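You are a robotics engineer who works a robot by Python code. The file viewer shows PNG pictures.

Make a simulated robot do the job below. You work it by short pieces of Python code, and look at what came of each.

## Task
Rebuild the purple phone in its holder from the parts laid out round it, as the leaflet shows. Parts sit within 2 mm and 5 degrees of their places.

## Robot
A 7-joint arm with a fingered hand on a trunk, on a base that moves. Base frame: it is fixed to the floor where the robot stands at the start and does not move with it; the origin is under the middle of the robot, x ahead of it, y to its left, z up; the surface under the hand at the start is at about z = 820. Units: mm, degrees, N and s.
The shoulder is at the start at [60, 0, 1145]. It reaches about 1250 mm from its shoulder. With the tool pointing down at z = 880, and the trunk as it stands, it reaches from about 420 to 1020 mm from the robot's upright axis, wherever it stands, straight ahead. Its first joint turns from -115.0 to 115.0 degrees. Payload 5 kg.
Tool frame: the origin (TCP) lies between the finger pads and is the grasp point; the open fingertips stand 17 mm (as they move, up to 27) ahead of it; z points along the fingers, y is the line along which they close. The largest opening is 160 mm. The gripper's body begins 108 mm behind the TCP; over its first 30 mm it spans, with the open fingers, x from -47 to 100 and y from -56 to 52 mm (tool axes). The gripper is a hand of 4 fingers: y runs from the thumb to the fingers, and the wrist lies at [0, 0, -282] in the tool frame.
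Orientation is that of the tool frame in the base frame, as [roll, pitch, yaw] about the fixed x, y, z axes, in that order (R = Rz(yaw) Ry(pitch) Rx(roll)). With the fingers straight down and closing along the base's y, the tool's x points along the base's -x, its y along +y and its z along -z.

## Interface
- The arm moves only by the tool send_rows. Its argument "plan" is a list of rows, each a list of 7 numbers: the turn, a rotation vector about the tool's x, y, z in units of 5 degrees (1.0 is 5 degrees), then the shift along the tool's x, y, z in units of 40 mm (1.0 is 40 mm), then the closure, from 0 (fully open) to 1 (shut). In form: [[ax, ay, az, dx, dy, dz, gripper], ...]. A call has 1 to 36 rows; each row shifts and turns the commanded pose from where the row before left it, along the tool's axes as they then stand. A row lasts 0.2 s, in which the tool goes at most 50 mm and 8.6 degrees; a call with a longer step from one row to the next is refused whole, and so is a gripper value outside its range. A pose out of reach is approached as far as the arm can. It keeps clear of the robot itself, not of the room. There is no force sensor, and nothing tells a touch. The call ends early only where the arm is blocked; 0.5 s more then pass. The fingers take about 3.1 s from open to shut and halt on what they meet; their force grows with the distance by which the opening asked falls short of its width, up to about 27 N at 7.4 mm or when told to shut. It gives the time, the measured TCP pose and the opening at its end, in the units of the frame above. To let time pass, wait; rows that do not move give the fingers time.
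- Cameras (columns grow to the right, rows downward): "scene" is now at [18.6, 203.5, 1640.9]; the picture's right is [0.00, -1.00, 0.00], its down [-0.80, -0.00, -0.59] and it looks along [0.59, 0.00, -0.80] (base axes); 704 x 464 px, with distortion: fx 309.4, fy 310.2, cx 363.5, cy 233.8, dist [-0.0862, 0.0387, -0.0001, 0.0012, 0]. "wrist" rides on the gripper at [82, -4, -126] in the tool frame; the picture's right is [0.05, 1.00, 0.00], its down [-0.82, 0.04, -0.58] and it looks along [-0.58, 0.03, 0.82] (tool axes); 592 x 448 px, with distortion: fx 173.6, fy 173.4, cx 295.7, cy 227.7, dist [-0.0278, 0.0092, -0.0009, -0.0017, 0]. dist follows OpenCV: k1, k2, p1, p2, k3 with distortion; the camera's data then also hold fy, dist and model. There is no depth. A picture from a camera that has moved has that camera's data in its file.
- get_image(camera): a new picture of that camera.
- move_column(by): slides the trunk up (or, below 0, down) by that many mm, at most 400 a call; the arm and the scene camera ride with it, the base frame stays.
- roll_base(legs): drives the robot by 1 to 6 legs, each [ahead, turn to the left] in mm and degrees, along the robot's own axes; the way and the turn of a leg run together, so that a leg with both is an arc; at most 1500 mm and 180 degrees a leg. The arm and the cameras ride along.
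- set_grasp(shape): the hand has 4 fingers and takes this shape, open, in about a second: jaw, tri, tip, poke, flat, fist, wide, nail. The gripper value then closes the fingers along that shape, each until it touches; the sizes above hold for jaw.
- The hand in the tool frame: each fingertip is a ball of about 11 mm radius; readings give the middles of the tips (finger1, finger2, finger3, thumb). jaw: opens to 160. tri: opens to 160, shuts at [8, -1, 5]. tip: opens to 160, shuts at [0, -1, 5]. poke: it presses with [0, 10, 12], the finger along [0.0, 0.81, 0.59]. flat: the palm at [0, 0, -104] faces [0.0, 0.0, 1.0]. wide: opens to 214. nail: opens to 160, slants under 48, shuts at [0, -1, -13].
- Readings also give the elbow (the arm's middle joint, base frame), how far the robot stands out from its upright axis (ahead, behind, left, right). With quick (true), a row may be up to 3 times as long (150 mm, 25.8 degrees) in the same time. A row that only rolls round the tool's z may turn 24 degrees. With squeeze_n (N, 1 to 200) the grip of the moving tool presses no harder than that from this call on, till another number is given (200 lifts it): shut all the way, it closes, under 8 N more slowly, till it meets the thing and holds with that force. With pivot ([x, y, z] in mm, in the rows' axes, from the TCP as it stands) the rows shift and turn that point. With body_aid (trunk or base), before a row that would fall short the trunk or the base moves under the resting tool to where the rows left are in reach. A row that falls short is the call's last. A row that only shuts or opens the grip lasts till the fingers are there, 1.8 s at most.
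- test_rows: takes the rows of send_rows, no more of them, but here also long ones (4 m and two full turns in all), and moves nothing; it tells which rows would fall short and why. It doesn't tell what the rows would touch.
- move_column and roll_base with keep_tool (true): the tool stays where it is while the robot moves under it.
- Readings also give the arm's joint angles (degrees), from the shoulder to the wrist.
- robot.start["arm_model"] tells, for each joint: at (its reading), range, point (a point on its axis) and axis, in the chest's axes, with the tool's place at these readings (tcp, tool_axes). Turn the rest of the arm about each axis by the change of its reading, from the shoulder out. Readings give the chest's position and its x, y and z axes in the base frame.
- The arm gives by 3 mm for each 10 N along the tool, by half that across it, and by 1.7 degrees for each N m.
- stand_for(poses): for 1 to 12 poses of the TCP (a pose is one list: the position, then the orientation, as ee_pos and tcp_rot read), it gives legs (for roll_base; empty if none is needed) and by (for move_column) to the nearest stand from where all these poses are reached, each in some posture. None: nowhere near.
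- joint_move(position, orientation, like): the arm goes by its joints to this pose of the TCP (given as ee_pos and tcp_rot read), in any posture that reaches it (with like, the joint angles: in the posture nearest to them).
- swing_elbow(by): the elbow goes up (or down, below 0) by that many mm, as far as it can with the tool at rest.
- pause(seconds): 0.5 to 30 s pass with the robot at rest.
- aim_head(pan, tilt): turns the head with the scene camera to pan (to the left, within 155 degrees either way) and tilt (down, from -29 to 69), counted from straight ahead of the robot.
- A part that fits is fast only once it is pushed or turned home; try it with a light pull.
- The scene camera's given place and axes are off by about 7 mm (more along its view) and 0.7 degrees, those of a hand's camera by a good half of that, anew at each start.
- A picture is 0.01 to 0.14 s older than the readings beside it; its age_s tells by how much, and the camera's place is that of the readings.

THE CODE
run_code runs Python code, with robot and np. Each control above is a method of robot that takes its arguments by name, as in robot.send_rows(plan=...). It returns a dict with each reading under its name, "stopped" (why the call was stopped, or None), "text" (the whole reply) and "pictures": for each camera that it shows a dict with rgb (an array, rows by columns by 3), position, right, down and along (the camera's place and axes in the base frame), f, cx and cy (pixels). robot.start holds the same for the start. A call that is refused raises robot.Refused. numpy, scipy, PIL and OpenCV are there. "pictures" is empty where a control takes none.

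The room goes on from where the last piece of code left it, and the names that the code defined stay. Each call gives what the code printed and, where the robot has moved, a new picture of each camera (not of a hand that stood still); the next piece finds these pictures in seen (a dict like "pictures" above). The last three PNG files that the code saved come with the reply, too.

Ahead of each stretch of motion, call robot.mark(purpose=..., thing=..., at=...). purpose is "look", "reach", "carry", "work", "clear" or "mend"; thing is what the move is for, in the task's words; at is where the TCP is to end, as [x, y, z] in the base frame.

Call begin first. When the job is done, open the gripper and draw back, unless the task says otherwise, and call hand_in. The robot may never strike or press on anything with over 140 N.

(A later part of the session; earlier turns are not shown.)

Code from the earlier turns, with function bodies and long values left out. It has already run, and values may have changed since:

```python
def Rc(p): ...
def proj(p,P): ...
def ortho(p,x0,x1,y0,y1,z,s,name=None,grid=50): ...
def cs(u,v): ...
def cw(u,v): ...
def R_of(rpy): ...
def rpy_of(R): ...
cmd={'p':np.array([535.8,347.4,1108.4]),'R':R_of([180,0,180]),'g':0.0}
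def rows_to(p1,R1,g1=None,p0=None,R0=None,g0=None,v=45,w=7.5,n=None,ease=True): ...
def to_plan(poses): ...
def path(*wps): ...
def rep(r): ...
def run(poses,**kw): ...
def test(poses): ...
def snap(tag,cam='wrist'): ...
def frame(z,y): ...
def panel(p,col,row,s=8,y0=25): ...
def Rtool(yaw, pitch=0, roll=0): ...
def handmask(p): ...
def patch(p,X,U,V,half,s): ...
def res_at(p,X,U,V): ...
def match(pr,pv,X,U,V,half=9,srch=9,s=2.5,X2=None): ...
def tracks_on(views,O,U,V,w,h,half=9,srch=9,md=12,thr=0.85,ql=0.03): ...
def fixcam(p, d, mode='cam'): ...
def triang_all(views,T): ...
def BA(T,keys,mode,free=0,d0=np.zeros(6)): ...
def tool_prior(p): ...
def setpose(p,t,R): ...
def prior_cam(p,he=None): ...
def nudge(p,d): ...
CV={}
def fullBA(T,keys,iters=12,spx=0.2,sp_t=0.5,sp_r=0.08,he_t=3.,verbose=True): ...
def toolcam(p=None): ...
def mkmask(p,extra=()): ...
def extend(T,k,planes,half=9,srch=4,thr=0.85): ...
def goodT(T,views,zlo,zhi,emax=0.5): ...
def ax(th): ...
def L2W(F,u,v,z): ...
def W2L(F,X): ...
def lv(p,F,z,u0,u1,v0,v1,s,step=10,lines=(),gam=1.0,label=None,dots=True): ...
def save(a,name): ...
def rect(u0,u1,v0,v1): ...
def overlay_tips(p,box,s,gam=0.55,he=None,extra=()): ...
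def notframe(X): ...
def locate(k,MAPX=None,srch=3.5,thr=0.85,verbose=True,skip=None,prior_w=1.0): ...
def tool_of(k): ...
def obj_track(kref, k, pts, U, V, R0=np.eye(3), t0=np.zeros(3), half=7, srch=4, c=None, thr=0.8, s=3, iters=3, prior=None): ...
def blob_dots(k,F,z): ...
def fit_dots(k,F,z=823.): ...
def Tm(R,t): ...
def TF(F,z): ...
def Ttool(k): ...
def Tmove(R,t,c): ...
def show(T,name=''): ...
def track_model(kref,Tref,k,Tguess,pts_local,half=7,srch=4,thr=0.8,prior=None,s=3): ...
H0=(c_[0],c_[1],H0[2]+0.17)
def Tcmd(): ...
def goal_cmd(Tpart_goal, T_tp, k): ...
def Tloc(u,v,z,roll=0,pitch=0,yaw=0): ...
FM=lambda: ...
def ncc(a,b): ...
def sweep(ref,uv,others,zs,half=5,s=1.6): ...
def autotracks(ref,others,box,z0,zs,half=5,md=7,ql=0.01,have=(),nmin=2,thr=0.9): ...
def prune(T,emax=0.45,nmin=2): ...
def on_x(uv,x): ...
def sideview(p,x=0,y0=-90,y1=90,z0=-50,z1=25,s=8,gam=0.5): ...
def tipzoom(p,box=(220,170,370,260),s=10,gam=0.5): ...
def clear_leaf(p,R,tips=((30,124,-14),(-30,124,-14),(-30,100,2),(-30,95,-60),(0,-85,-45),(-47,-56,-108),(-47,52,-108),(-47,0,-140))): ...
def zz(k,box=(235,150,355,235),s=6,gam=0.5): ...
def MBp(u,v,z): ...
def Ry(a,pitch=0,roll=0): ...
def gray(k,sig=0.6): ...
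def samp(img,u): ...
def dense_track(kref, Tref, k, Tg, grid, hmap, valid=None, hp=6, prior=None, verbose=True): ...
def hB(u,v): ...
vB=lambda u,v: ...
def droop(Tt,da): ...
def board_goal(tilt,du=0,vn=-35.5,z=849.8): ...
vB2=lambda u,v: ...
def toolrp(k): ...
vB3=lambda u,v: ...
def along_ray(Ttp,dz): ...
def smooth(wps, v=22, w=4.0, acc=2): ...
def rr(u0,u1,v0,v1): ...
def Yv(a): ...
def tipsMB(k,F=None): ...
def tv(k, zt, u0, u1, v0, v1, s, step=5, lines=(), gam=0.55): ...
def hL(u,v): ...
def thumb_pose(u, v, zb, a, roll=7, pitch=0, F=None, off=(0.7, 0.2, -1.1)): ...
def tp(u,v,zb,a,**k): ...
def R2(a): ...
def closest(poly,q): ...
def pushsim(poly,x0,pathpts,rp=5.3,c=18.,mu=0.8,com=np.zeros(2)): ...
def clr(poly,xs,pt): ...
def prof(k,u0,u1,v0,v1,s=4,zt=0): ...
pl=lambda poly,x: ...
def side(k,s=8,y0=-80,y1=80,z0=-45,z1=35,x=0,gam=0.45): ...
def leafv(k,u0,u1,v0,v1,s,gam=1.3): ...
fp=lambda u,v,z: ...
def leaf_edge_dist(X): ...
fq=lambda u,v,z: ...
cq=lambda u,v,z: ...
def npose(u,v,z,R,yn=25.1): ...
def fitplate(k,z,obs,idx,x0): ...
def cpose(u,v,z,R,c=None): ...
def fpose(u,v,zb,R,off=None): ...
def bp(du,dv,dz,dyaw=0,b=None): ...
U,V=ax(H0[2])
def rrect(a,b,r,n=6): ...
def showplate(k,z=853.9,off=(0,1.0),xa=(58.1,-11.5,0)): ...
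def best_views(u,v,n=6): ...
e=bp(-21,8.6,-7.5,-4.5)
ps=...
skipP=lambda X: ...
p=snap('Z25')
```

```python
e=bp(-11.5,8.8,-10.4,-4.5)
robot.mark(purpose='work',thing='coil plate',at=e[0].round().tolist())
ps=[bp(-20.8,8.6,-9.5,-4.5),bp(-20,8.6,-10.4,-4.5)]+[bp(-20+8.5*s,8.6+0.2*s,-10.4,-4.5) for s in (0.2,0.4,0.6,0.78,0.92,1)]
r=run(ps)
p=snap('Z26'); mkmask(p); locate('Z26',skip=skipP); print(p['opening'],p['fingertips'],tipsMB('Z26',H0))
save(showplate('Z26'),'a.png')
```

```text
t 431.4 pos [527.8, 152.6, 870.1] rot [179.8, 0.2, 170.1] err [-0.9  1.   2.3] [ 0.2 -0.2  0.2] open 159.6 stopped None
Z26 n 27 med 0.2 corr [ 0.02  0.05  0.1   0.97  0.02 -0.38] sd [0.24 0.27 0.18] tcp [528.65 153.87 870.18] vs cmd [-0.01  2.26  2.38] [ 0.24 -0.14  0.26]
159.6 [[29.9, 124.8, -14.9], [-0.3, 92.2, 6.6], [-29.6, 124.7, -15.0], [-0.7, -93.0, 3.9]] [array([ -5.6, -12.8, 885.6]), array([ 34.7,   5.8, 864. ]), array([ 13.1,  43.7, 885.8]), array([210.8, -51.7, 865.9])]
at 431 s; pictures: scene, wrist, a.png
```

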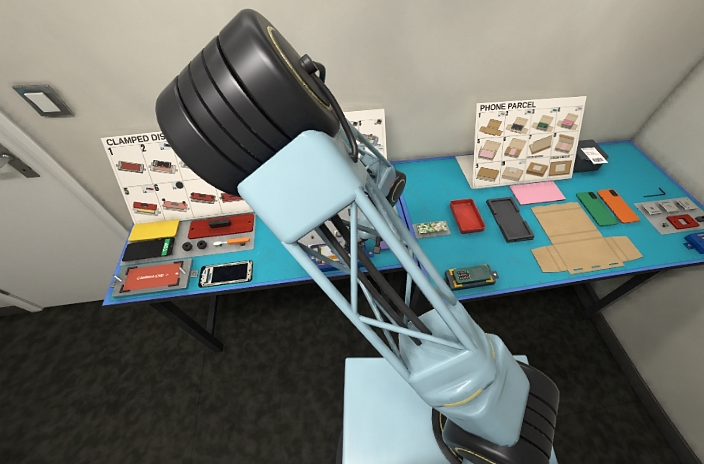

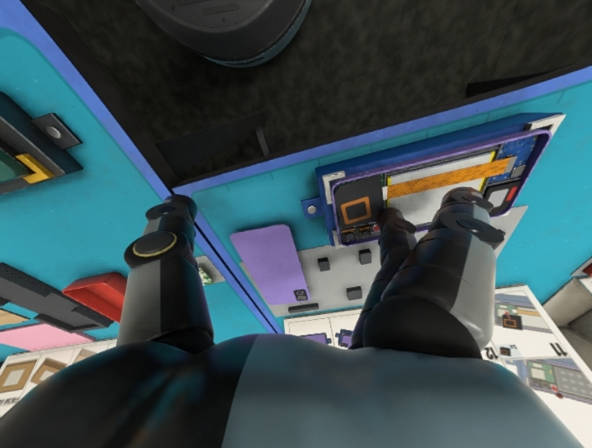

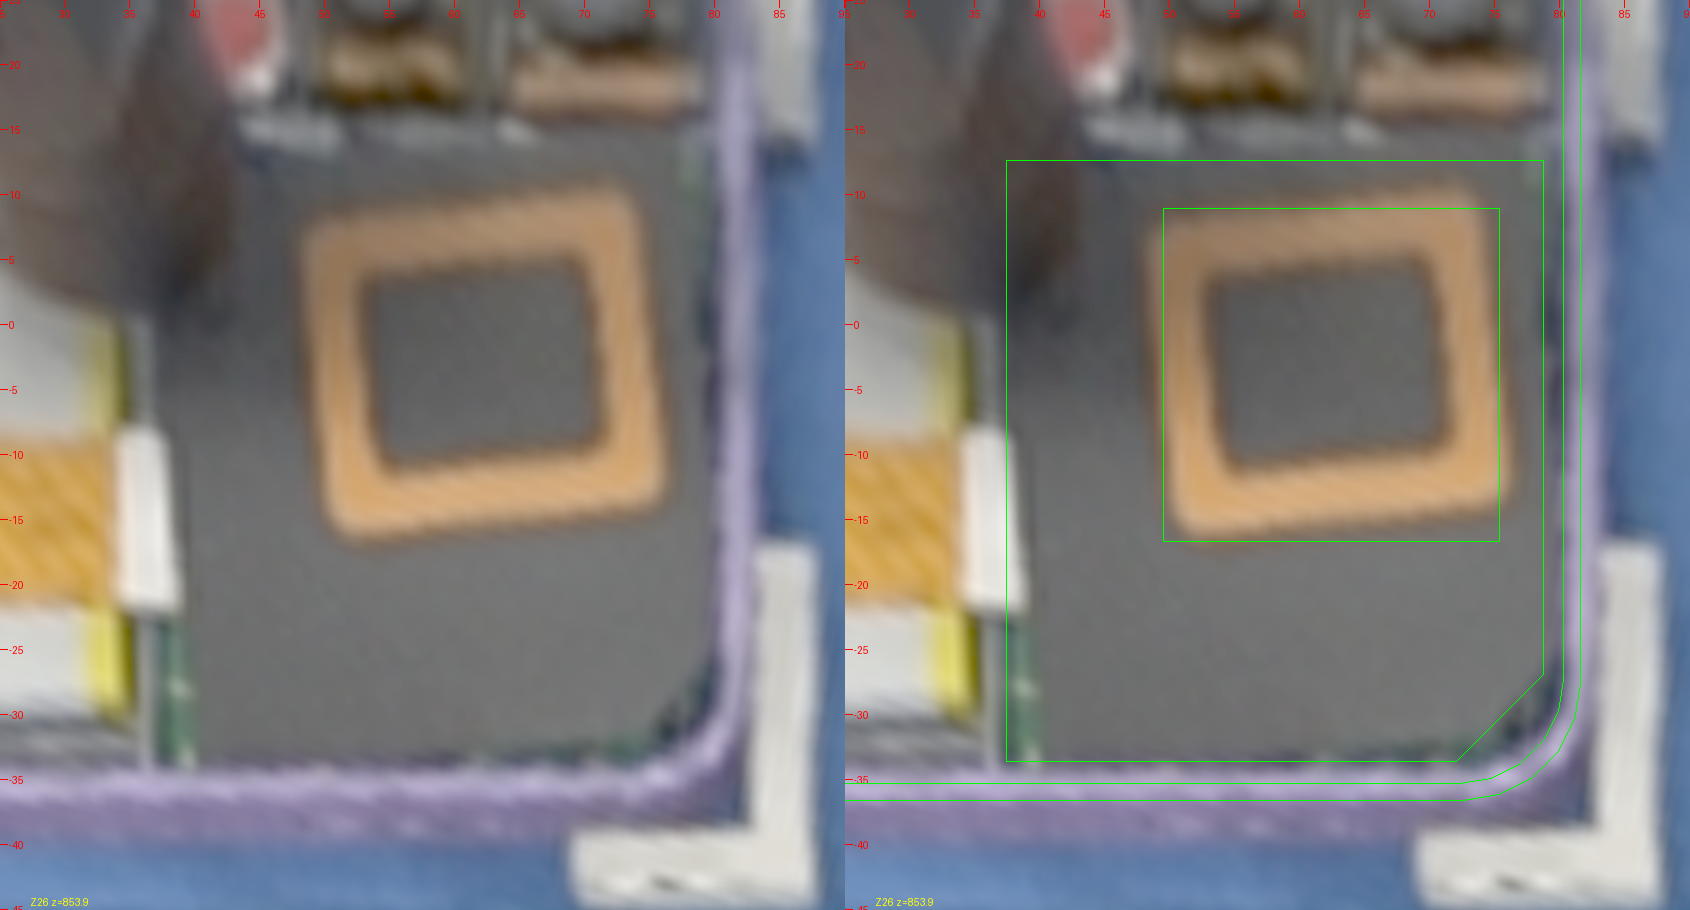

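```python
from scipy.ndimage import map_coordinates, gaussian_filter1d
def edge_line(k,z,a,b,sign,chan=lambda I:I[...,0]-I[...,2],w=2.2,n=40,F=None):
    F=F or H0; c=CV[k]; I=chan(c['rgb'].astype(float)); a,b=np.array(a,float),np.array(b,float); t=(b-a)/np.linalg.norm(b-a); nn=np.array([-t[1],t[0]])
    s=np.arange(-w,w+.01,0.1); P=[]
    for f in np.linspace(0,1,n):
        q=a+(b-a)*f; X=np.array([L2W(F,*(q+nn*x),z) for x in s]); uv=proj(c,X)
        pr=map_coordinates(I,[uv[:,1],uv[:,0]],order=3); g=np.clip(sign*np.gradient(pr),0,None)**2
        P.append(q+nn*(g@s/g.sum()))
    P=np.array(P); m=P.mean(0); x=(P-m)@t; y=(P-m)@nn; sl=np.polyfit(x,y,1)[0]
    return m,np.degrees(np.arctan2(t[1],t[0])+np.arctan(sl)),np.std(y-sl*x)
def ring_fit(k,x0,z=853.9):
    x=np.array(x0,float)
    for it in range(2):
        R=R2(x[2]); c=np.array([4.35,6.6]); angs=[]; mids=[]
        for h,sg in ((np.array([12.9,12.6]),1),(np.array([8.8,8.3]),-1)):
            for i in range(4):
                Ri=R2(90*i); hh=h if i%2==0 else h[::-1]
                a=x[:2]+R@(c+Ri@np.array([-hh[0]+2.8,-hh[1]])); b=x[:2]+R@(c+Ri@np.array([hh[0]-2.8,-hh[1]]))
                m,an,sd=edge_line(k,z,a,b,sg); angs.append((an-90*i+180)%360-180); mids.append(m)
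        angs=np.array(angs); wt=np.r_[[3]*4,[1]*4]; x[2]=angs@wt/wt.sum(); x[:2]=np.mean(mids,0)-R2(x[2])@c
    print(k,x.round(2),angs.round(1)); return x
lum=lambda I:I.mean(2)
for k in ('Z25','Z26'):
    ring_fit(k,[58.3,-10.2,5])
    print('  left edge',edge_line(k,853.9,(37.3,-10),(38.3,-21),-1,lum))
    print('  batt yellow',edge_line(k,852.6,(31.5,-30),(31.5,-3),-1,lambda I:I[...,0]-I[...,2],w=2.5))
    print('  near rim',edge_line(k,853.9,(-20,-35),(60,-35),-1,lambda I:I[...,2]-I[...,1],w=2.5,n=120))
    print('  right rim',edge_line(k,853.9,(80.3,-25),(80.3,25),-1,lambda I:I[...,2]-I[...,1],w=2.5,n=80))
    print('  flex near edge',edge_line(k,853,(-20,-21.5),(30,-21.5),1,w=2.5,n=80))
```

```text
Z25 [ 58.24 -10.31   5.77] [5.6 6.  5.6 5.8 5.3 6.2 5.5 6.4]
  left edge (array([ 37.80909973, -15.49917275]), np.float64(-84.9458701602344), np.float64(0.03627383717017277))
  batt yellow (array([ 30.2557332, -16.5      ]), np.float64(91.45767114185529), np.float64(0.40627036289893553))
  near rim (array([ 20.        , -34.62202879]), np.float64(0.17199779995758402), np.float64(0.08472636577318528))
  right rim (array([ 7.97515692e+01, -8.88178420e-16]), np.float64(91.23159161357484), np.float64(0.5360095099394783))
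  flex near edge (array([  5.        , -21.21153574]), np.float64(-0.05761372734316846), np.float64(0.08558188070988952))
Z26 [ 58.47 -10.04   5.94] [5.7 6.  5.9 6.1 5.8 6.3 6.2 5.7]
  left edge (array([ 38.06821948, -15.47561641]), np.float64(-84.65690603156222), np.float64(0.06272740476333717))
code252:8: RuntimeWarning: invalid value encountered in scalar divide
  P.append(q+nn*(g@s/g.sum()))
Traceback (most recent call last):
  File "code252", line 26, in <module>
    print('  batt yellow',edge_line(k,852.6,(31.5,-30),(31.5,-3),-1,lambda I:I[...,0]-I[...,2],w=2.5))
                          ~~~~~~~~~^^^^^^^^^^^^^^^^^^^^^^^^^^^^^^^^^^^^^^^^^^^^^^^^^^^^^^^^^^^^^^^^^^
  File "code252", line 9, in edge_line
    P=np.array(P); m=P.mean(0); x=(P-m)@t; y=(P-m)@nn; sl=np.polyfit(x,y,1)[0]
                                                          ~~~~~~~~~~^^^^^^^
numpy.linalg.LinAlgError: SVD did not converge in Linear Least Squares
at 431 s; pictures: none, as the robot has not moved
```

```python
BG=lambda I:I[...,2]-I[...,1]
for k in ('Z18','Z19','Z20','Z21','Z22','Z23','Z24','Z25','Z26'):
    try:
        nr=edge_line(k,853.9,(45,-34.8),(68,-34.8),-1,BG,w=2.5,n=40)[0][1]
        nra=edge_line(k,853.9,(-20,-34.8),(60,-34.8),-1,BG,w=2.5,n=100)[1]
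        rr_=edge_line(k,853.9,(80.6,-26),(80.6,-10),-1,lum,w=2.5,n=40)[0][0]
        off=np.array([rr_-80.3,nr+35.8])
        x0={'Z18':[55,-9.9,5],'Z19':[57.2,-11,5]}.get(k,[58.3,-11.3,5.5]); x=np.array(x0,float); x[:2]+=off
        R=R2(x[2]); c=np.array([4.35,6.6]); P=lambda a,b:x[:2]+R@(c+np.array([a,b]))
        re=edge_line(k,853.9,P(12.9,-9),P(12.9,3 if k in('Z23','Z24') else 9),1)
        be=edge_line(k,853.9,P(-10,-12.6),P(-7,-12.6),1); be2=edge_line(k,853.9,P(7,-12.6),P(10,-12.6),1)
        d=be2[0]-be[0]
        le=edge_line(k,853.9,x[:2]+R@[-20.65,3],x[:2]+R@[-20.65,-8],-1,lum)
        print(k,'off',off.round(1),'rimang',round(nra,2),'ring right',(re[0]-off).round(1),round(re[1]-90,1),'bottom',((be[0]+be2[0])/2-off).round(1),round(np.degrees(np.arctan2(d[1],d[0])),1),'left',(le[0]-off).round(1),round(le[1]+90,1))
    except Exception as e: print(k,e)
save(np.hstack([lv(k,H0,853.5,55,88,-2,32,24,step=5,gam=0.5,dots=False) for k in ('Z25','Z26')]),'a.png')
ks=['W11','X9','Y14','Y15']
save(np.vstack([np.hstack([lv(k,H0,852.5,30,88,-42,32,12,step=5,gam=0.6,dots=False) for k in ks[i:i+2]]) for i in (0,2)]),'b.png')
```

```text
Z18 off [0.4 1.5] rimang 0.2 ring right [71.6 -1.8] 6.7 bottom [ 59.9 -15.4] 6.0 left [ 34.8 -14.2] 8.8
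Z19 off [0.2 1. ] rimang 0.01 ring right [73.2 -3. ] 6.1 bottom [ 62.1 -16.6] 6.6 left [ 35.9 -15.4] 6.3
Z20 off [0.1 1. ] rimang 0.19 ring right [74.3 -3.1] 6.5 bottom [ 63.2 -17.2] 8.6 left [ 37.1 -15.9] 6.4
Z21 off [0.3 0.7] rimang 0.08 ring right [74.4 -3.1] 6.0 bottom [ 63.2 -17.2] 9.1 left [ 37.4 -15.8] 5.5
Z22 off [0.2 0.5] rimang 0.3 ring right [74.2 -3.1] 5.7 bottom [ 63.2 -16.5] 5.9 left [ 37.1 -15.9] 5.4
Z23 off [1.6 1.6] rimang 0.33 ring right [74.8 -6.1] 6.9 bottom [ 63.2 -16.8] 5.3 left [ 38.  -15.8] 6.5
Z24 off [0.6 1.6] rimang 0.18 ring right [75.  -6.1] 5.1 bottom [ 63.2 -16.7] 5.7 left [ 37.8 -15.8] 7.3
Z25 off [0.4 1.2] rimang 0.18 ring right [74.3 -3.1] 6.1 bottom [ 63.2 -16.5] 5.5 left [ 37.3 -15.8] 5.6
Z26 off [0.5 1.6] rimang 0.29 ring right [74.6 -3.1] 6.1 bottom [ 63.2 -16.6] 6.0 left [ 37.5 -15.8] 5.2
at 431 s; pictures: a.png, b.png
```

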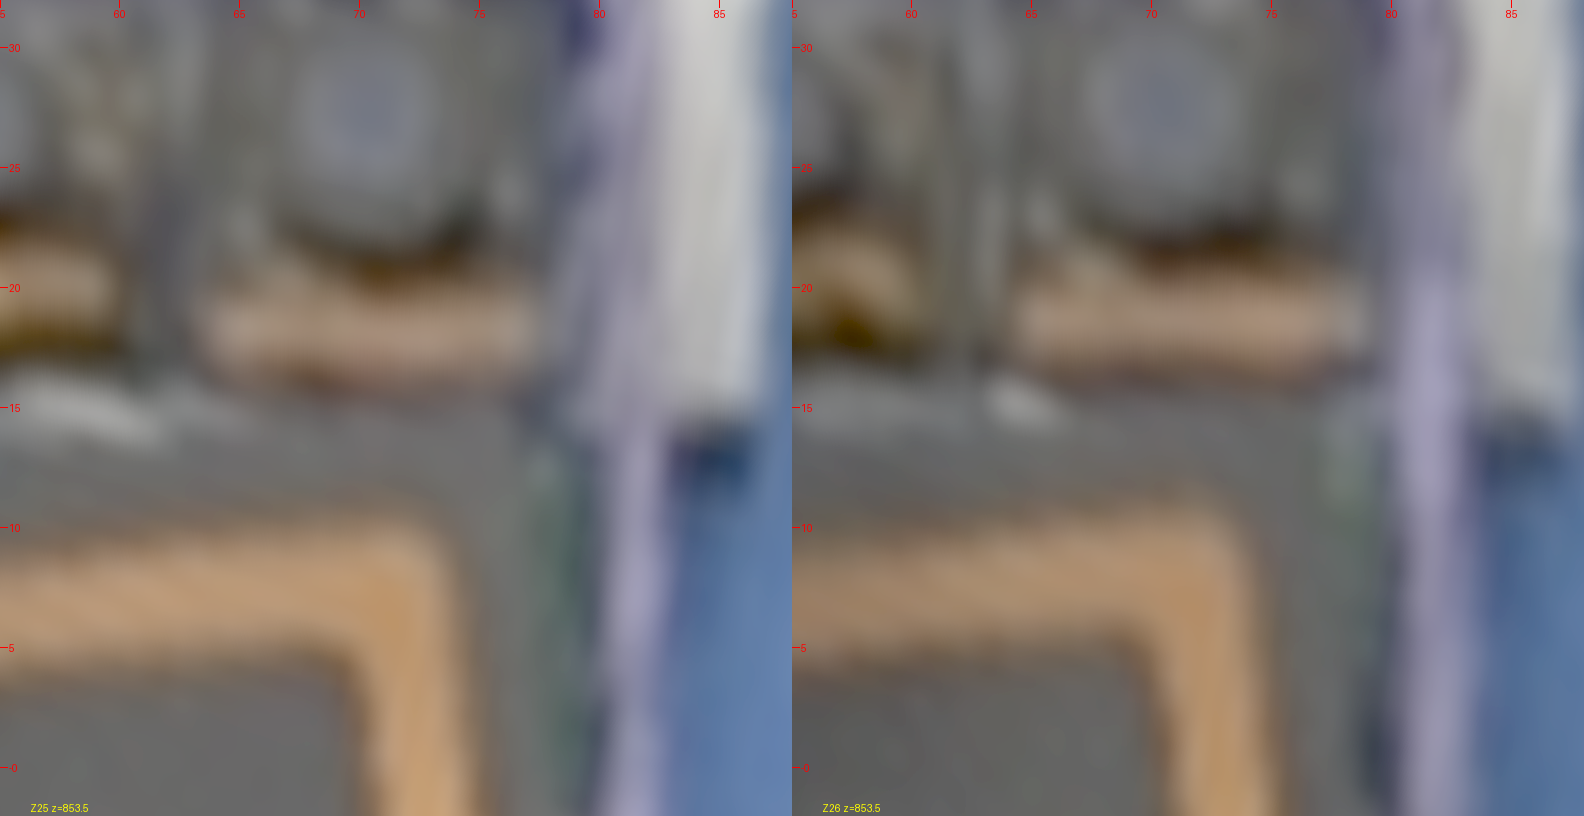

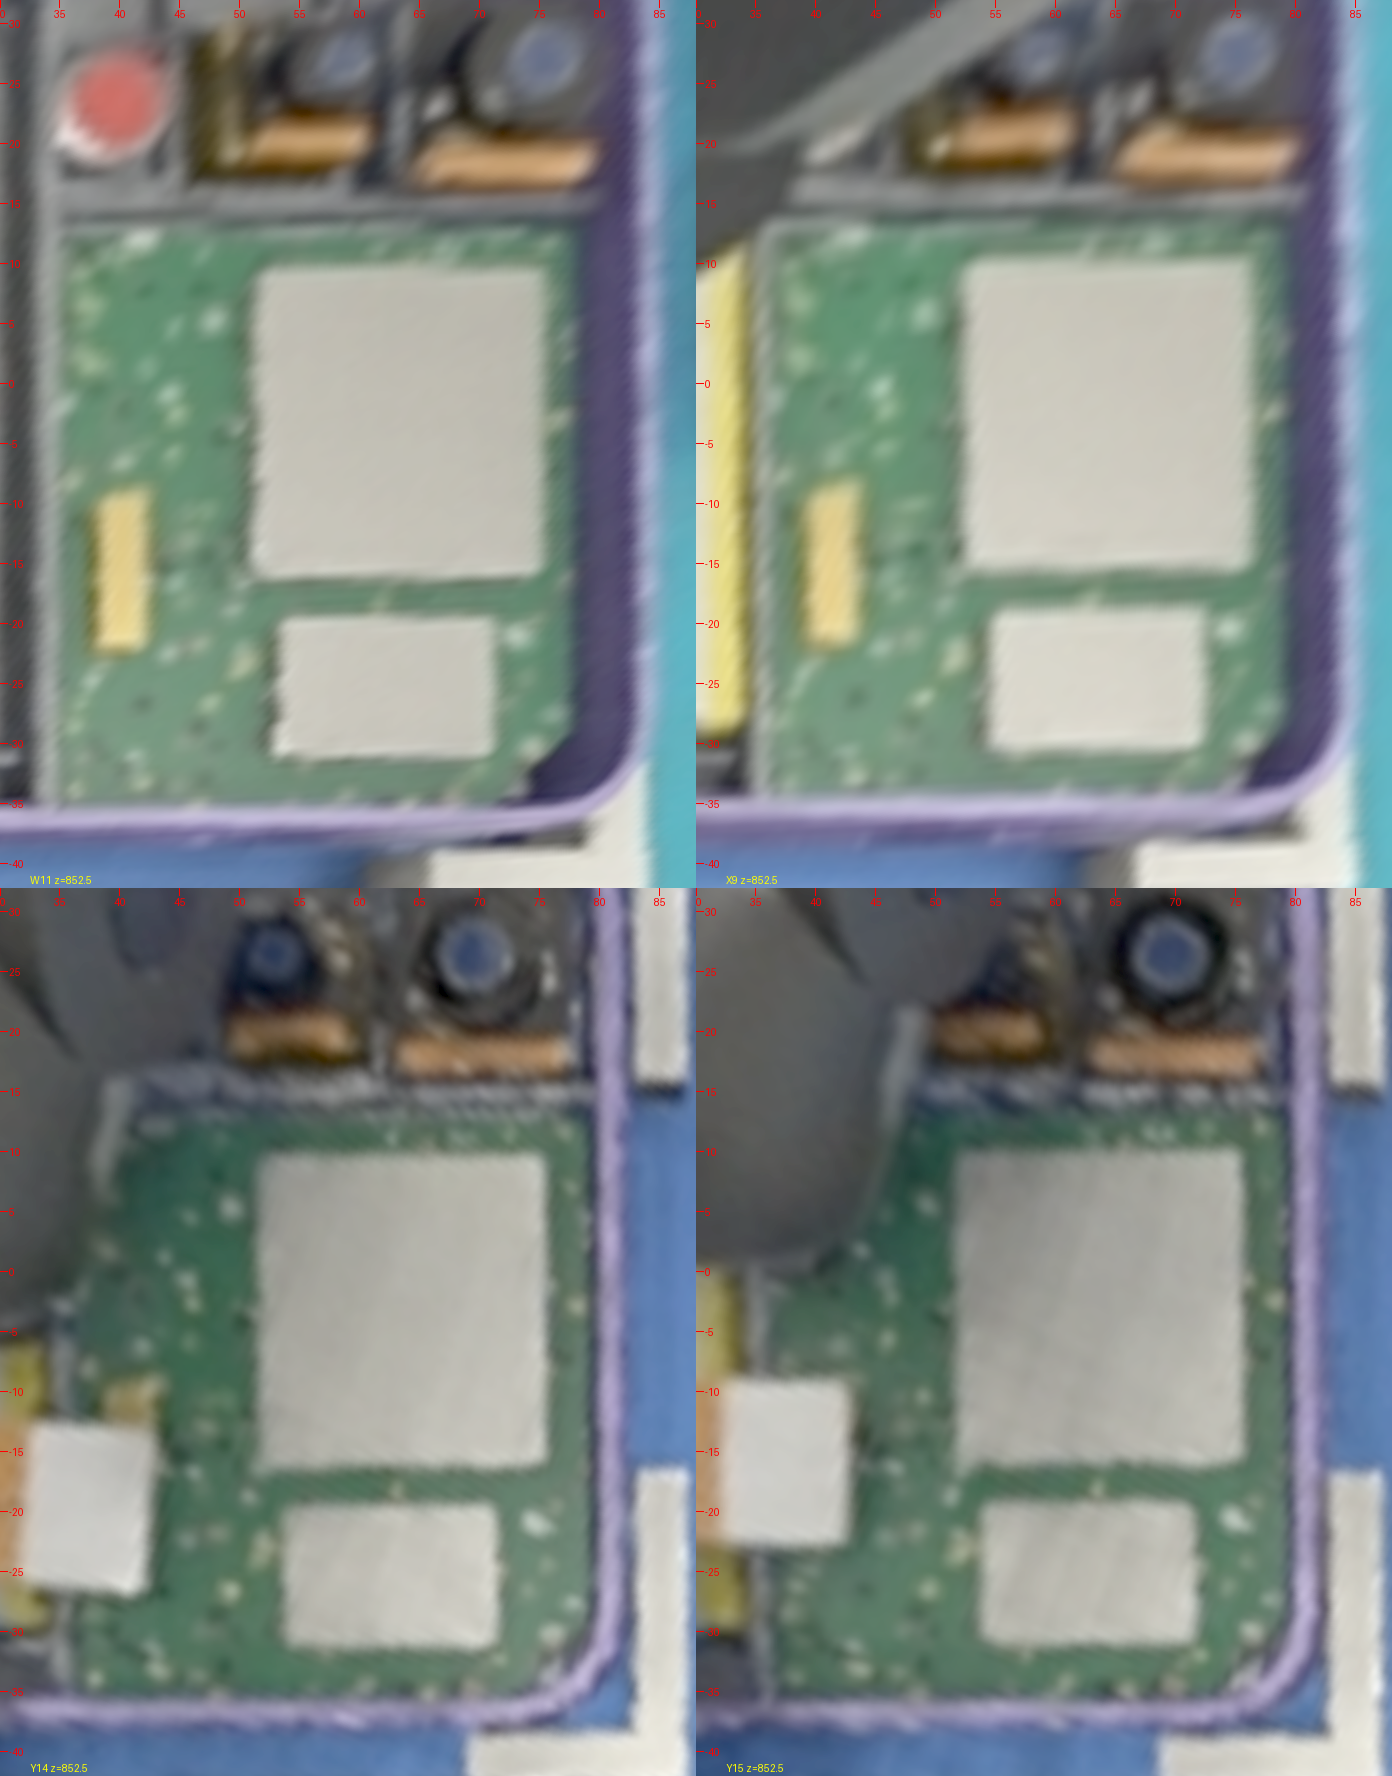

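```python
d0=np.array([-4.6,-10.6])     # ball at H(42.5,-15)
e=bp(d0[0]-4.0,d0[1]+4.2,-11.2,-4.5)
robot.mark(purpose='mend',thing='coil plate',at=e[0].round().tolist())
ps=[bp(-12,8.6,-7.5,-4.5),bp(-11,5,-5,-4.5),bp(-8,-2,-4.5,-4.5),bp(-5.2,-8.5,-5.5,-4.5),bp(*d0,-8,-4.5),bp(*d0,-10.5,-4.5),bp(*d0,-11.2,-4.5)]
ps+=[bp(d0[0]-4.0*s,d0[1]+4.2*s,-11.2,-4.5) for s in (0.2,0.45,0.7,0.9,1)]
r=run(ps)
p=snap('Z27'); mkmask(p); locate('Z27',skip=skipP); print(p['opening'],p['fingertips'],tipsMB('Z27',H0))
save(showplate('Z27',off=(0.3,1.2)),'a.png')
```

```text
t 434.3 pos [513.2, 146.8, 868.9] rot [179.5, 0.1, 170.1] err [-0.8  0.3  1.9] [ 0.5 -0.2  0.2] open 159.1 stopped None
Z27 n 18 med 0.16 corr [-0.02  0.01  0.02  0.23  0.11  0.02] sd [0.23 0.33 0.25] tcp [513.35 148.32 869.58] vs cmd [-0.69  1.8   2.58] [ 0.52 -0.19  0.26]
159.1 [[29.9, 124.8, -14.9], [-0.4, 89.6, 6.1], [-29.6, 124.7, -15.0], [-0.7, -93.0, 3.9]] [array([ -2.3, -28.8, 885.6]), array([ 40.4, -10.9, 864.3]), array([ 16.4,  27.7, 885.8]), array([214. , -67.6, 864.8])]
at 434 s; pictures: scene, wrist, a.png
```

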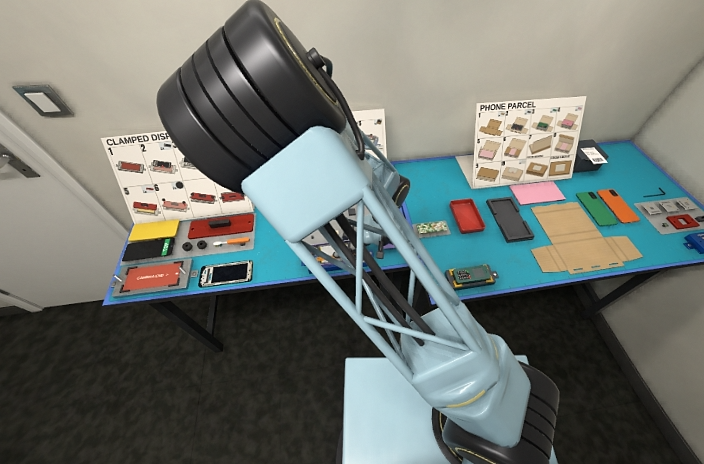

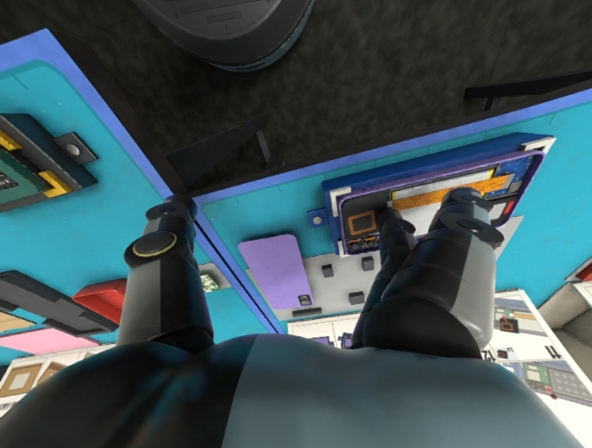

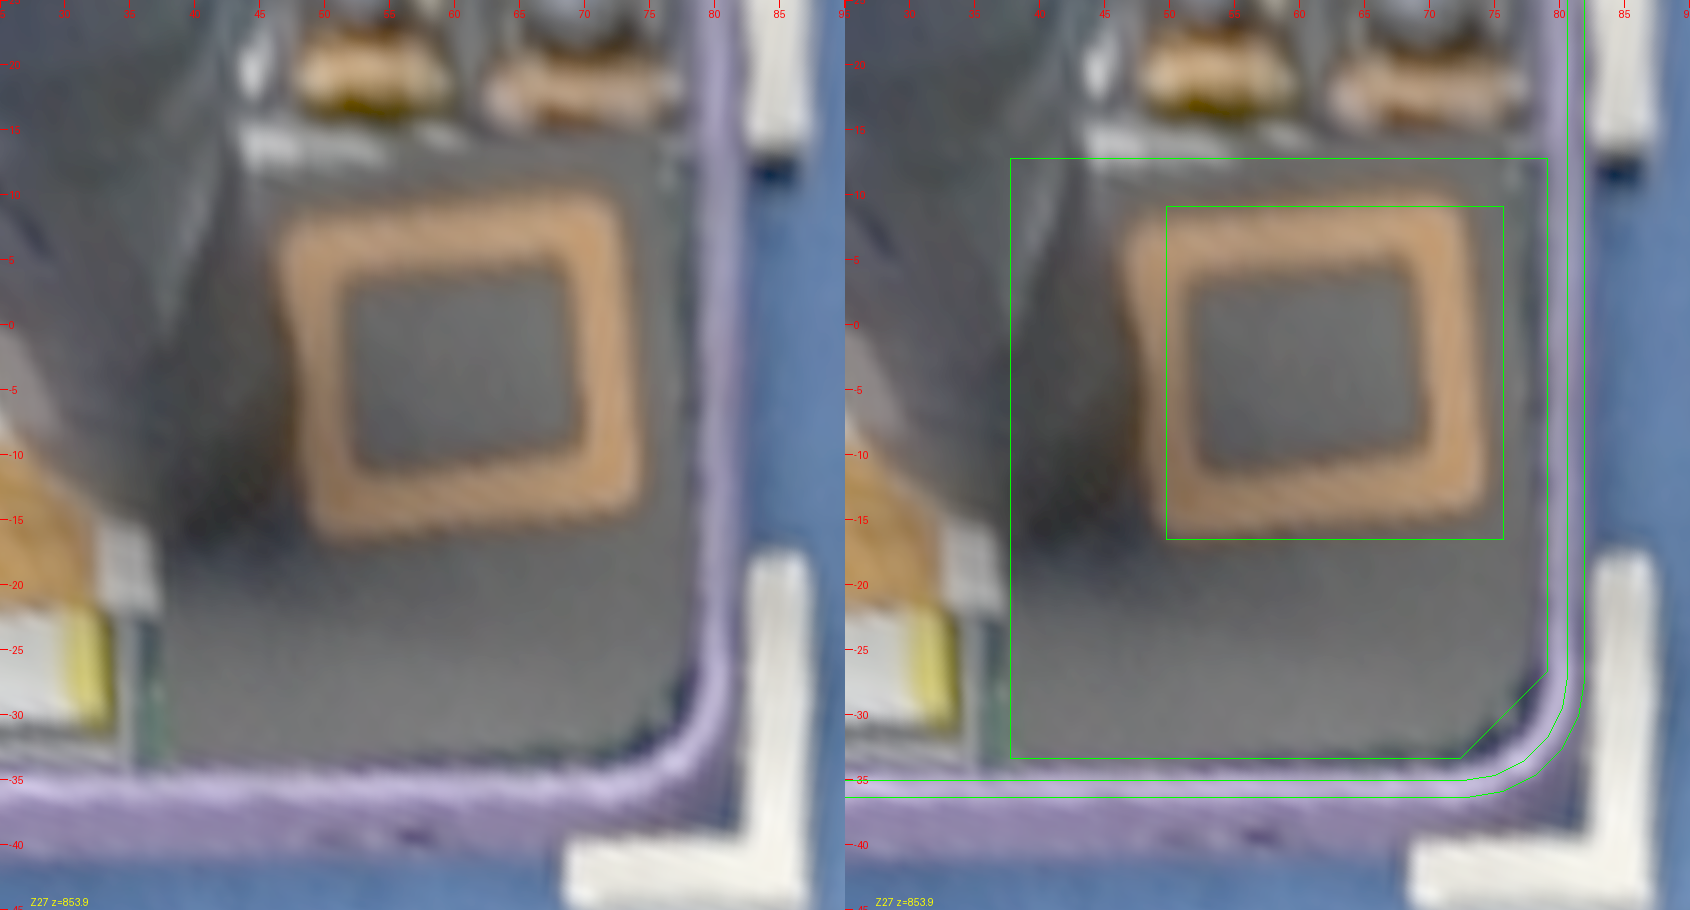

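```python
Rh=Rtool(8.37)
def bpose(u,v,ztcp,R,yf): 
    q=L2W(H0,u,v,0)-R@np.array([0,yf,0.]); q[2]=ztcp; return q+np.array([0.3,-1.3,0])
pE=bpose(26,1.5,876.5,Rh,62); p0=cmd['p'].copy(); R0=cmd['R']
print(W2L(H0,p0),W2L(H0,pE))
robot.mark(purpose='mend',thing='coil plate',at=pE.round().tolist())
ps=[(p0+[0,0,4],R0,0.0)]+smooth([(p0+[0,0,10],R0,0.03),((p0+pE)/2+[0,0,9],Rtool(-1),0.2),(pE+[0,0,2],Rh,0.37),(pE,Rh,0.375)],v=12)[1:]
print(len(ps),[round(q[0][2],1) for q in ps])
r=run(ps+[ps[-1]])
p=snap('Z28'); mkmask(p); locate('Z28',skip=skipP); print(p['opening'],p['fingertips'],tipsMB('Z28',H0))
save(showplate('Z28',off=(0.3,1.2)),'a.png'); save(side('Z28',s=10,y0=10,y1=110,z0=-30,z1=45),'b.png')
```

```text
[127.35132867 -38.85190339 867.        ] [ 89.3298228    1.60757007 876.5       ]
9 [np.float64(871.0), np.float64(877.4), np.float64(879.4), np.float64(880.5), np.float64(880.7), np.float64(880.4), np.float64(879.5), np.float64(878.5), np.float64(876.5)]
t 436.8 pos [549.1, 190.8, 877.0] rot [-179.8, 0.0, -171.8] err [0.6 0.8 0.5] [-0.2 -0.  -0.2] open 87.2 stopped None
Z28 n 27 med 0.37 corr [-0.03 -0.    0.01  0.15  0.78  0.08] sd [0.22 0.3  0.21] tcp [548.74 191.71 877.61] vs cmd [0.2  1.67 1.11] [-0.22  0.02 -0.1 ]
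87.2 [[30.3, 121.9, -11.7], [-0.1, 46.6, 5.3], [-30.5, 119.3, -11.6], [0.1, -58.3, 4.9]] [array([-34.3, -28. , 888.9]), array([ 41.1,   2.2, 872.1]), array([-31.6,  32.8, 888.7]), array([146. ,   1.9, 872.9])]
at 437 s; pictures: scene, wrist, a.png, b.png
```

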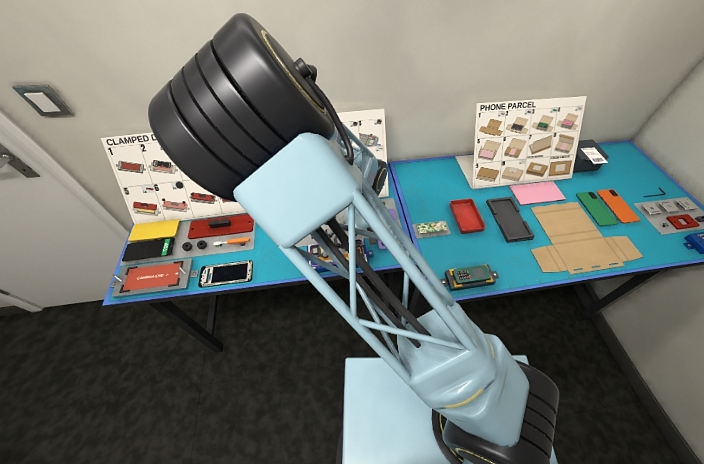

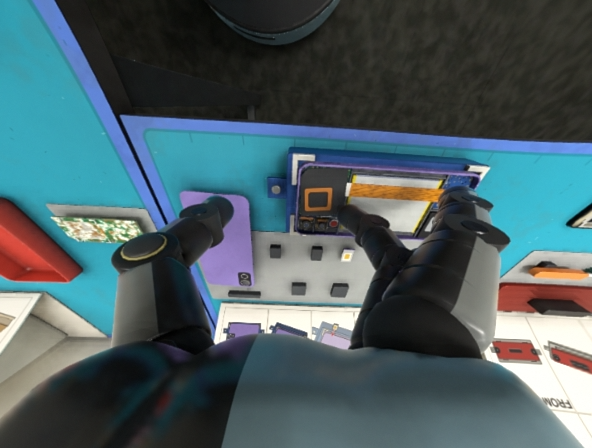

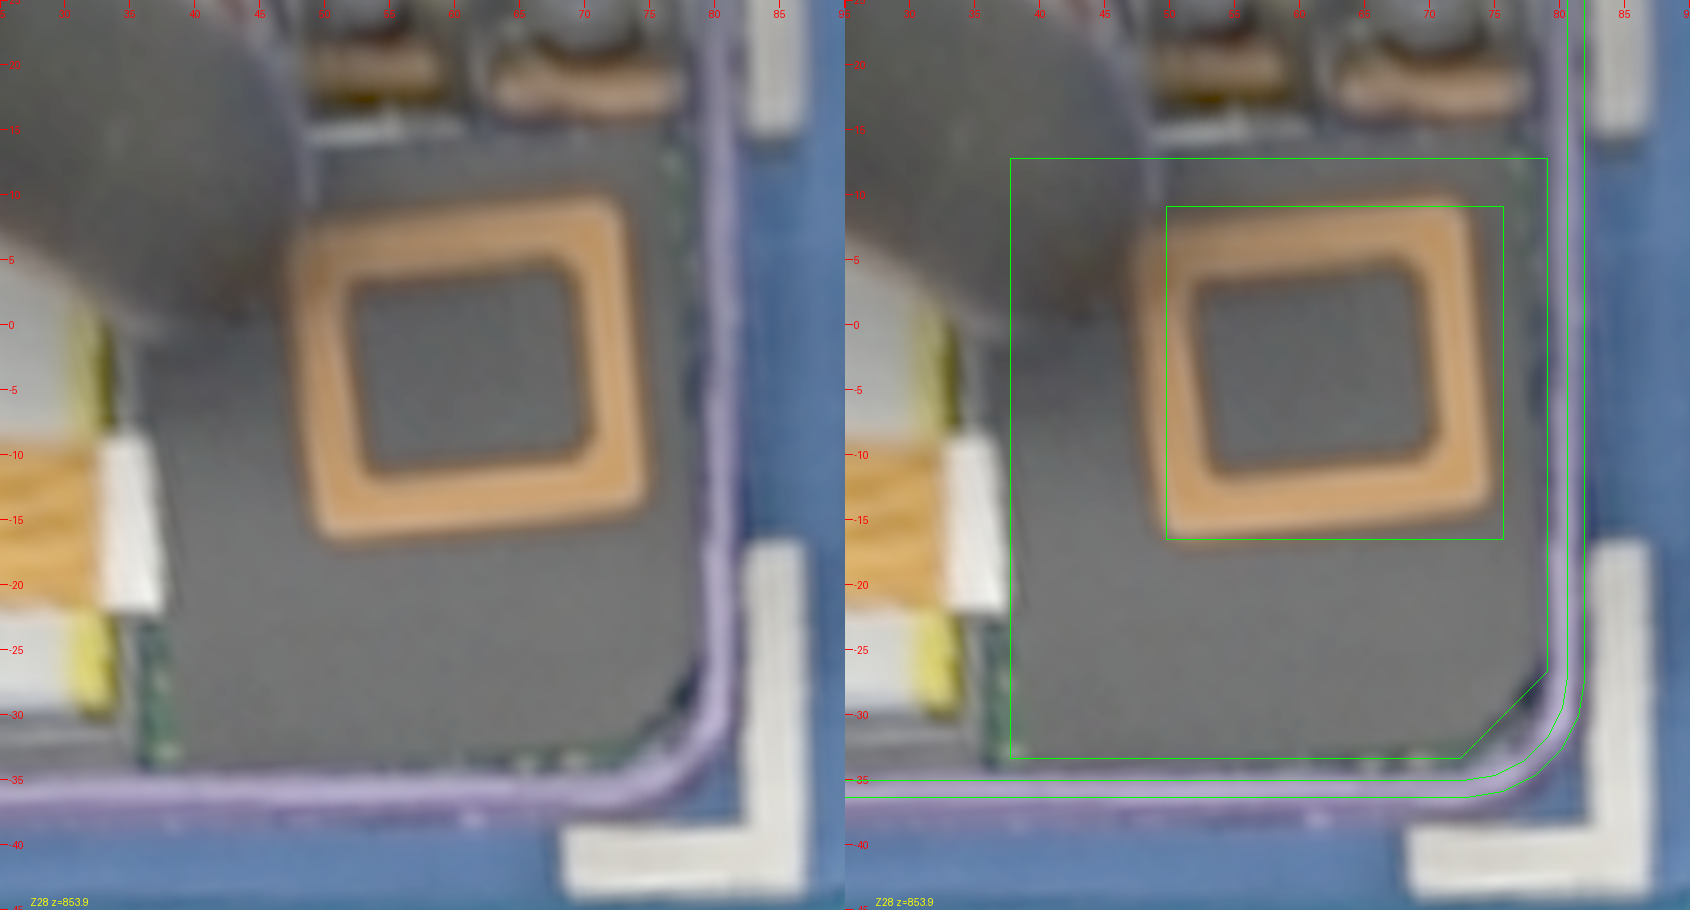

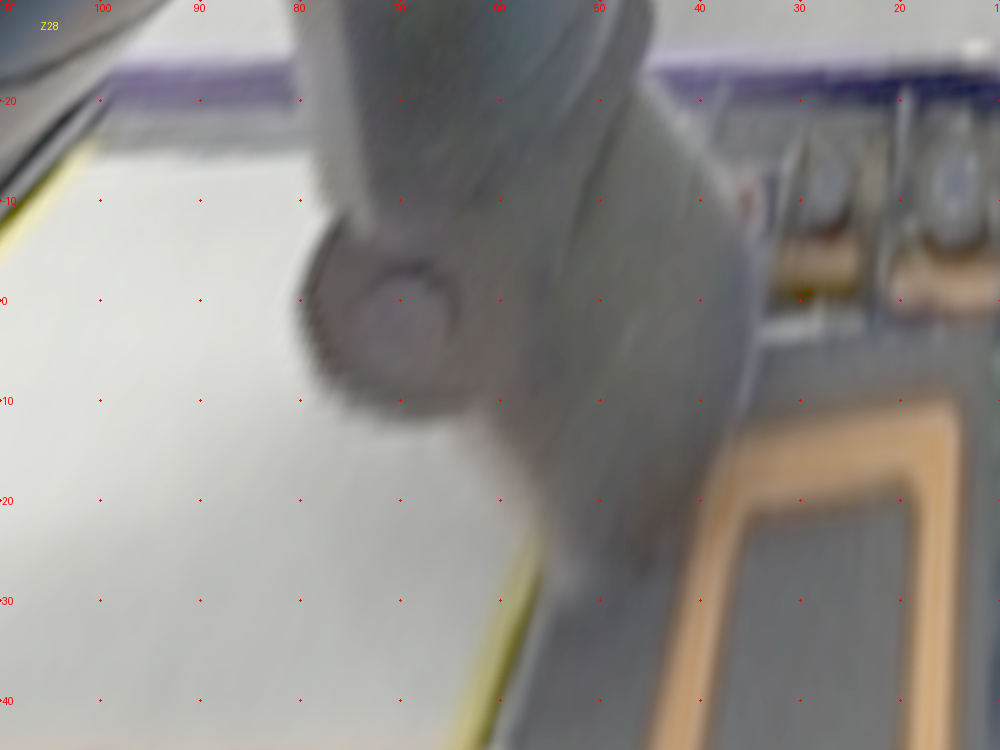

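```python
p=snap('Z29'); mkmask(p); locate('Z29',skip=skipP)
r=robot.get_image(camera='wrist'); print(r['text']); print(r.keys())
save(np.hstack([side(k,s=5,y0=-90,y1=90,z0=-40,z1=45) for k in ('Z28','Z29')]),'b.png')
```

```text
Z29 n 24 med 0.3 corr [ 0.01 -0.04 -0.04 -0.1   0.8  -0.15] sd [0.23 0.3  0.23] tcp [548.53 191.76 877.43] vs cmd [-0.01  1.73  0.93] [-0.18 -0.02 -0.14]
taken
dict_keys(['stopped', 'text', 'taken', 'pictures'])
at 437 s; pictures: b.png
```

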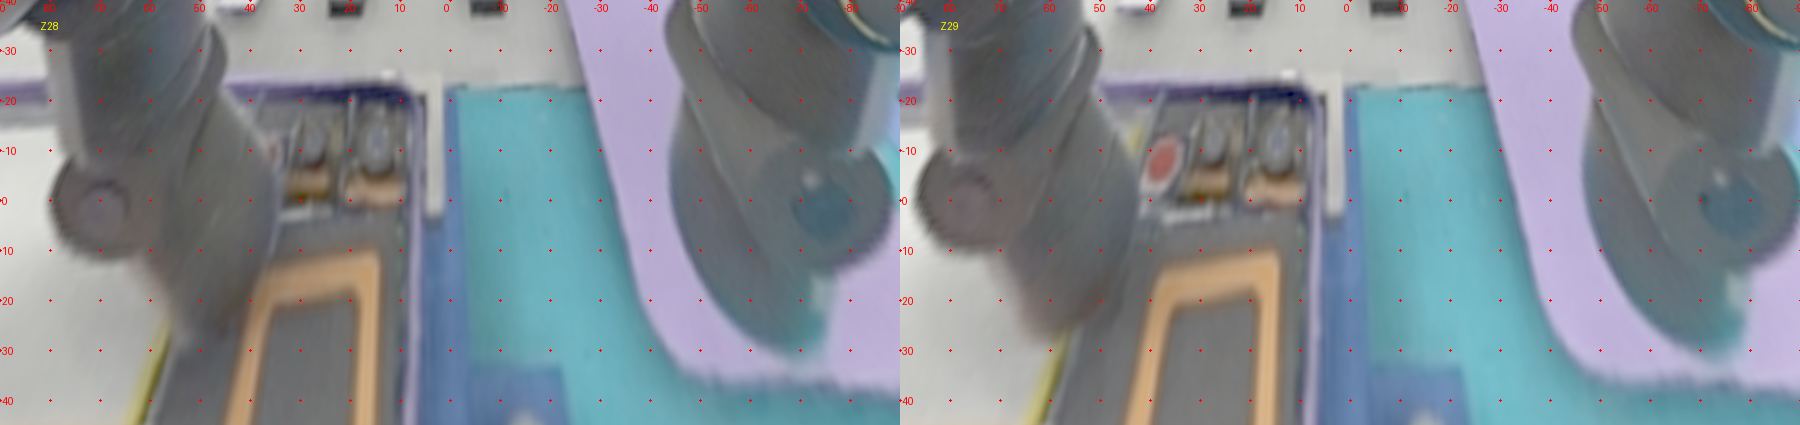

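```python
pA=cmd['p'].copy()
def hp(du,dv,dz,g=0.375): return (pA+U*du+V*dv+np.array([0,0,dz]),Rh,g)
robot.mark(purpose='mend',thing='coil plate',at=hp(-2,-0.5,-4)[0].round().tolist())
r=run([hp(-0.8,-0.2,-1.2),hp(-1.6,-0.4,-2.8),hp(-2,-0.5,-4)])
p=snap('Z30'); mkmask(p); locate('Z30',skip=skipP); print(p['opening'],p['fingertips'],tipsMB('Z30',H0))
save(side('Z30',s=12,y0=20,y1=100,z0=-25,z1=45),'b.png')
```

```text
t 438.0 pos [546.8, 193.8, 873.5] rot [-179.8, -0.1, -171.8] err [-1.   1.9  1. ] [-0.2  0.1 -0.2] open 98.9 stopped None
Z30 n 28 med 0.45 corr [-0.01  0.05 -0.15  0.39 -0.16  0.02] sd [0.32 0.2  0.21] tcp [547.35 193.45 874.28] vs cmd [-0.4   1.51  1.78] [-0.16  0.17 -0.29]
98.9 [[29.8, 124.8, -15.1], [0.0, 59.6, 6.2], [-30.1, 125.2, -14.3], [0.5, -61.9, 4.3]] [array([-39.2, -28.2, 889.2]), array([ 26.2,   1.2, 867.9]), array([-39.3,  31.7, 888.2]), array([1.477e+02, 1.000e-01, 8.701e+02])]
at 438 s; pictures: scene, wrist, b.png
```

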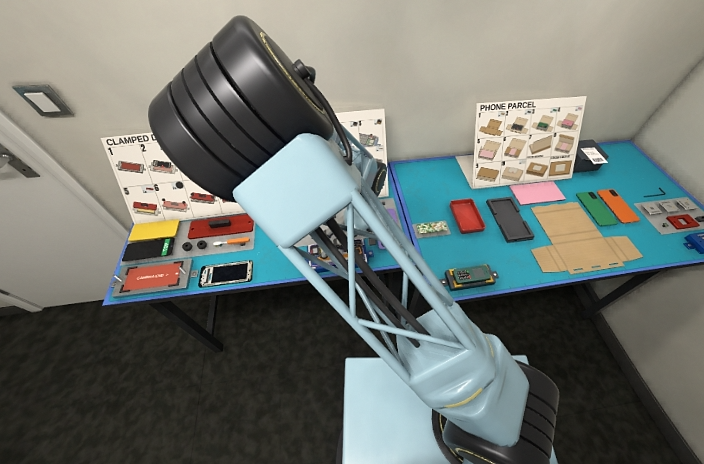

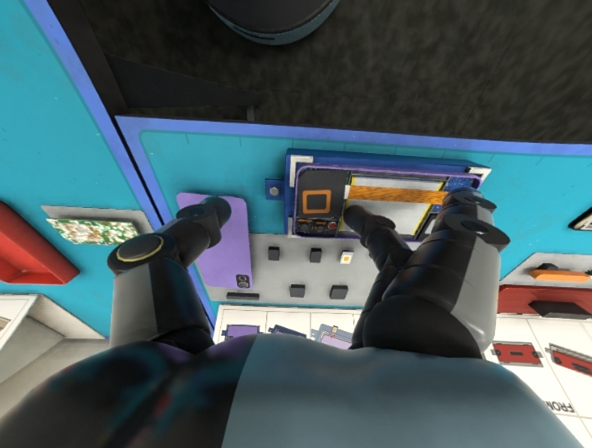

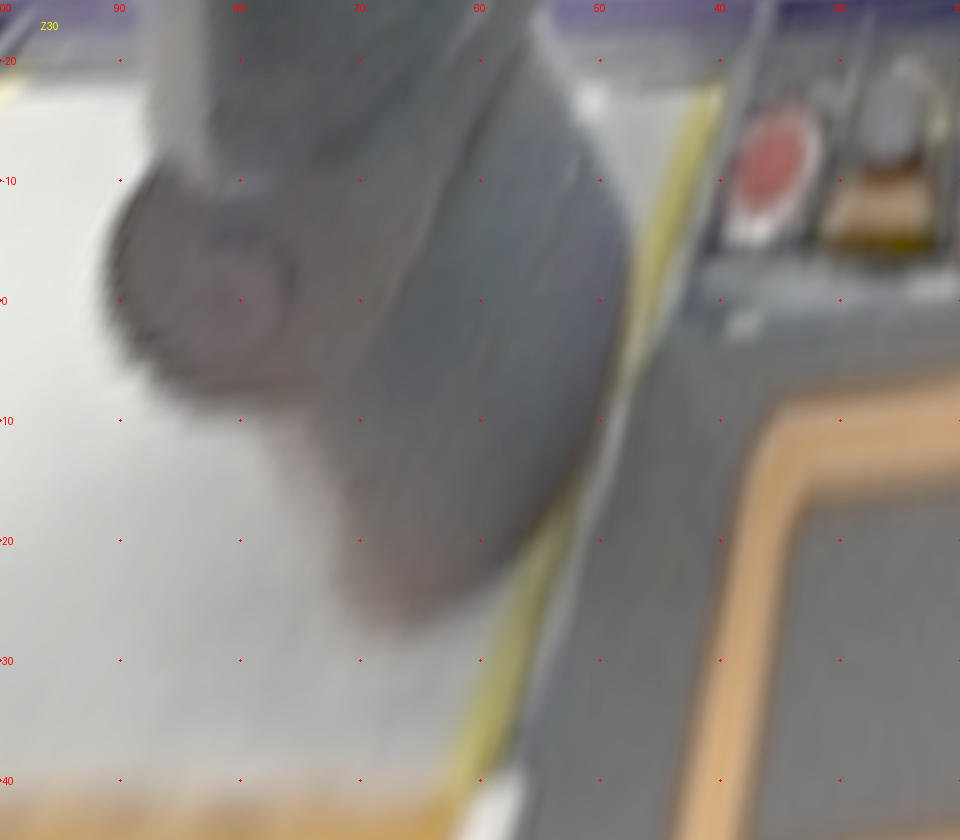

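```python
robot.mark(purpose='work',thing='coil plate',at=hp(16.5,2.5,-6.6)[0].round().tolist())
ps=[hp(0,-0.5,-5),hp(3,-0.6,-6.2),hp(6,-0.7,-6.6),hp(9,-0.8,-6.6),hp(11.3,-0.6,-6.6),hp(13,0.3,-6.6),hp(14.5,1.3,-6.6),hp(15.8,2.1,-6.6),hp(16.5,2.5,-6.6)]
r=run(ps)
p=snap('Z31'); mkmask(p); locate('Z31',skip=skipP); print(p['opening'],p['fingertips'],tipsMB('Z31',H0))
save(showplate('Z31',off=(0.3,1.2)),'a.png'); save(side('Z31',s=12,y0=20,y1=100,z0=-25,z1=45),'b.png')
```

```text
t 440.2 pos [551.8, 176.5, 871.1] rot [-180.0, -0.2, -171.4] err [-1.6  2.4  1.2] [-0.   0.2  0.2] open 104.3 stopped None
Z31 n 18 med 0.41 corr [ 0.03 -0.06  0.12  0.35 -0.55 -0.31] sd [0.34 0.21 0.23] tcp [552.41 176.84 871.27] vs cmd [-1.    2.77  1.37] [0.01 0.23 0.4 ]
104.3 [[29.8, 124.8, -15.1], [0.3, 64.7, 6.0], [-30.1, 125.2, -14.3], [0.5, -61.9, 4.3]] [array([-21.6, -27.1, 886.6]), array([ 38.2,   2.7, 865.3]), array([-22.5,  32.8, 885.5]), array([164.8,   3.4, 866.9])]
at 440 s; pictures: scene, wrist, a.png, b.png
```

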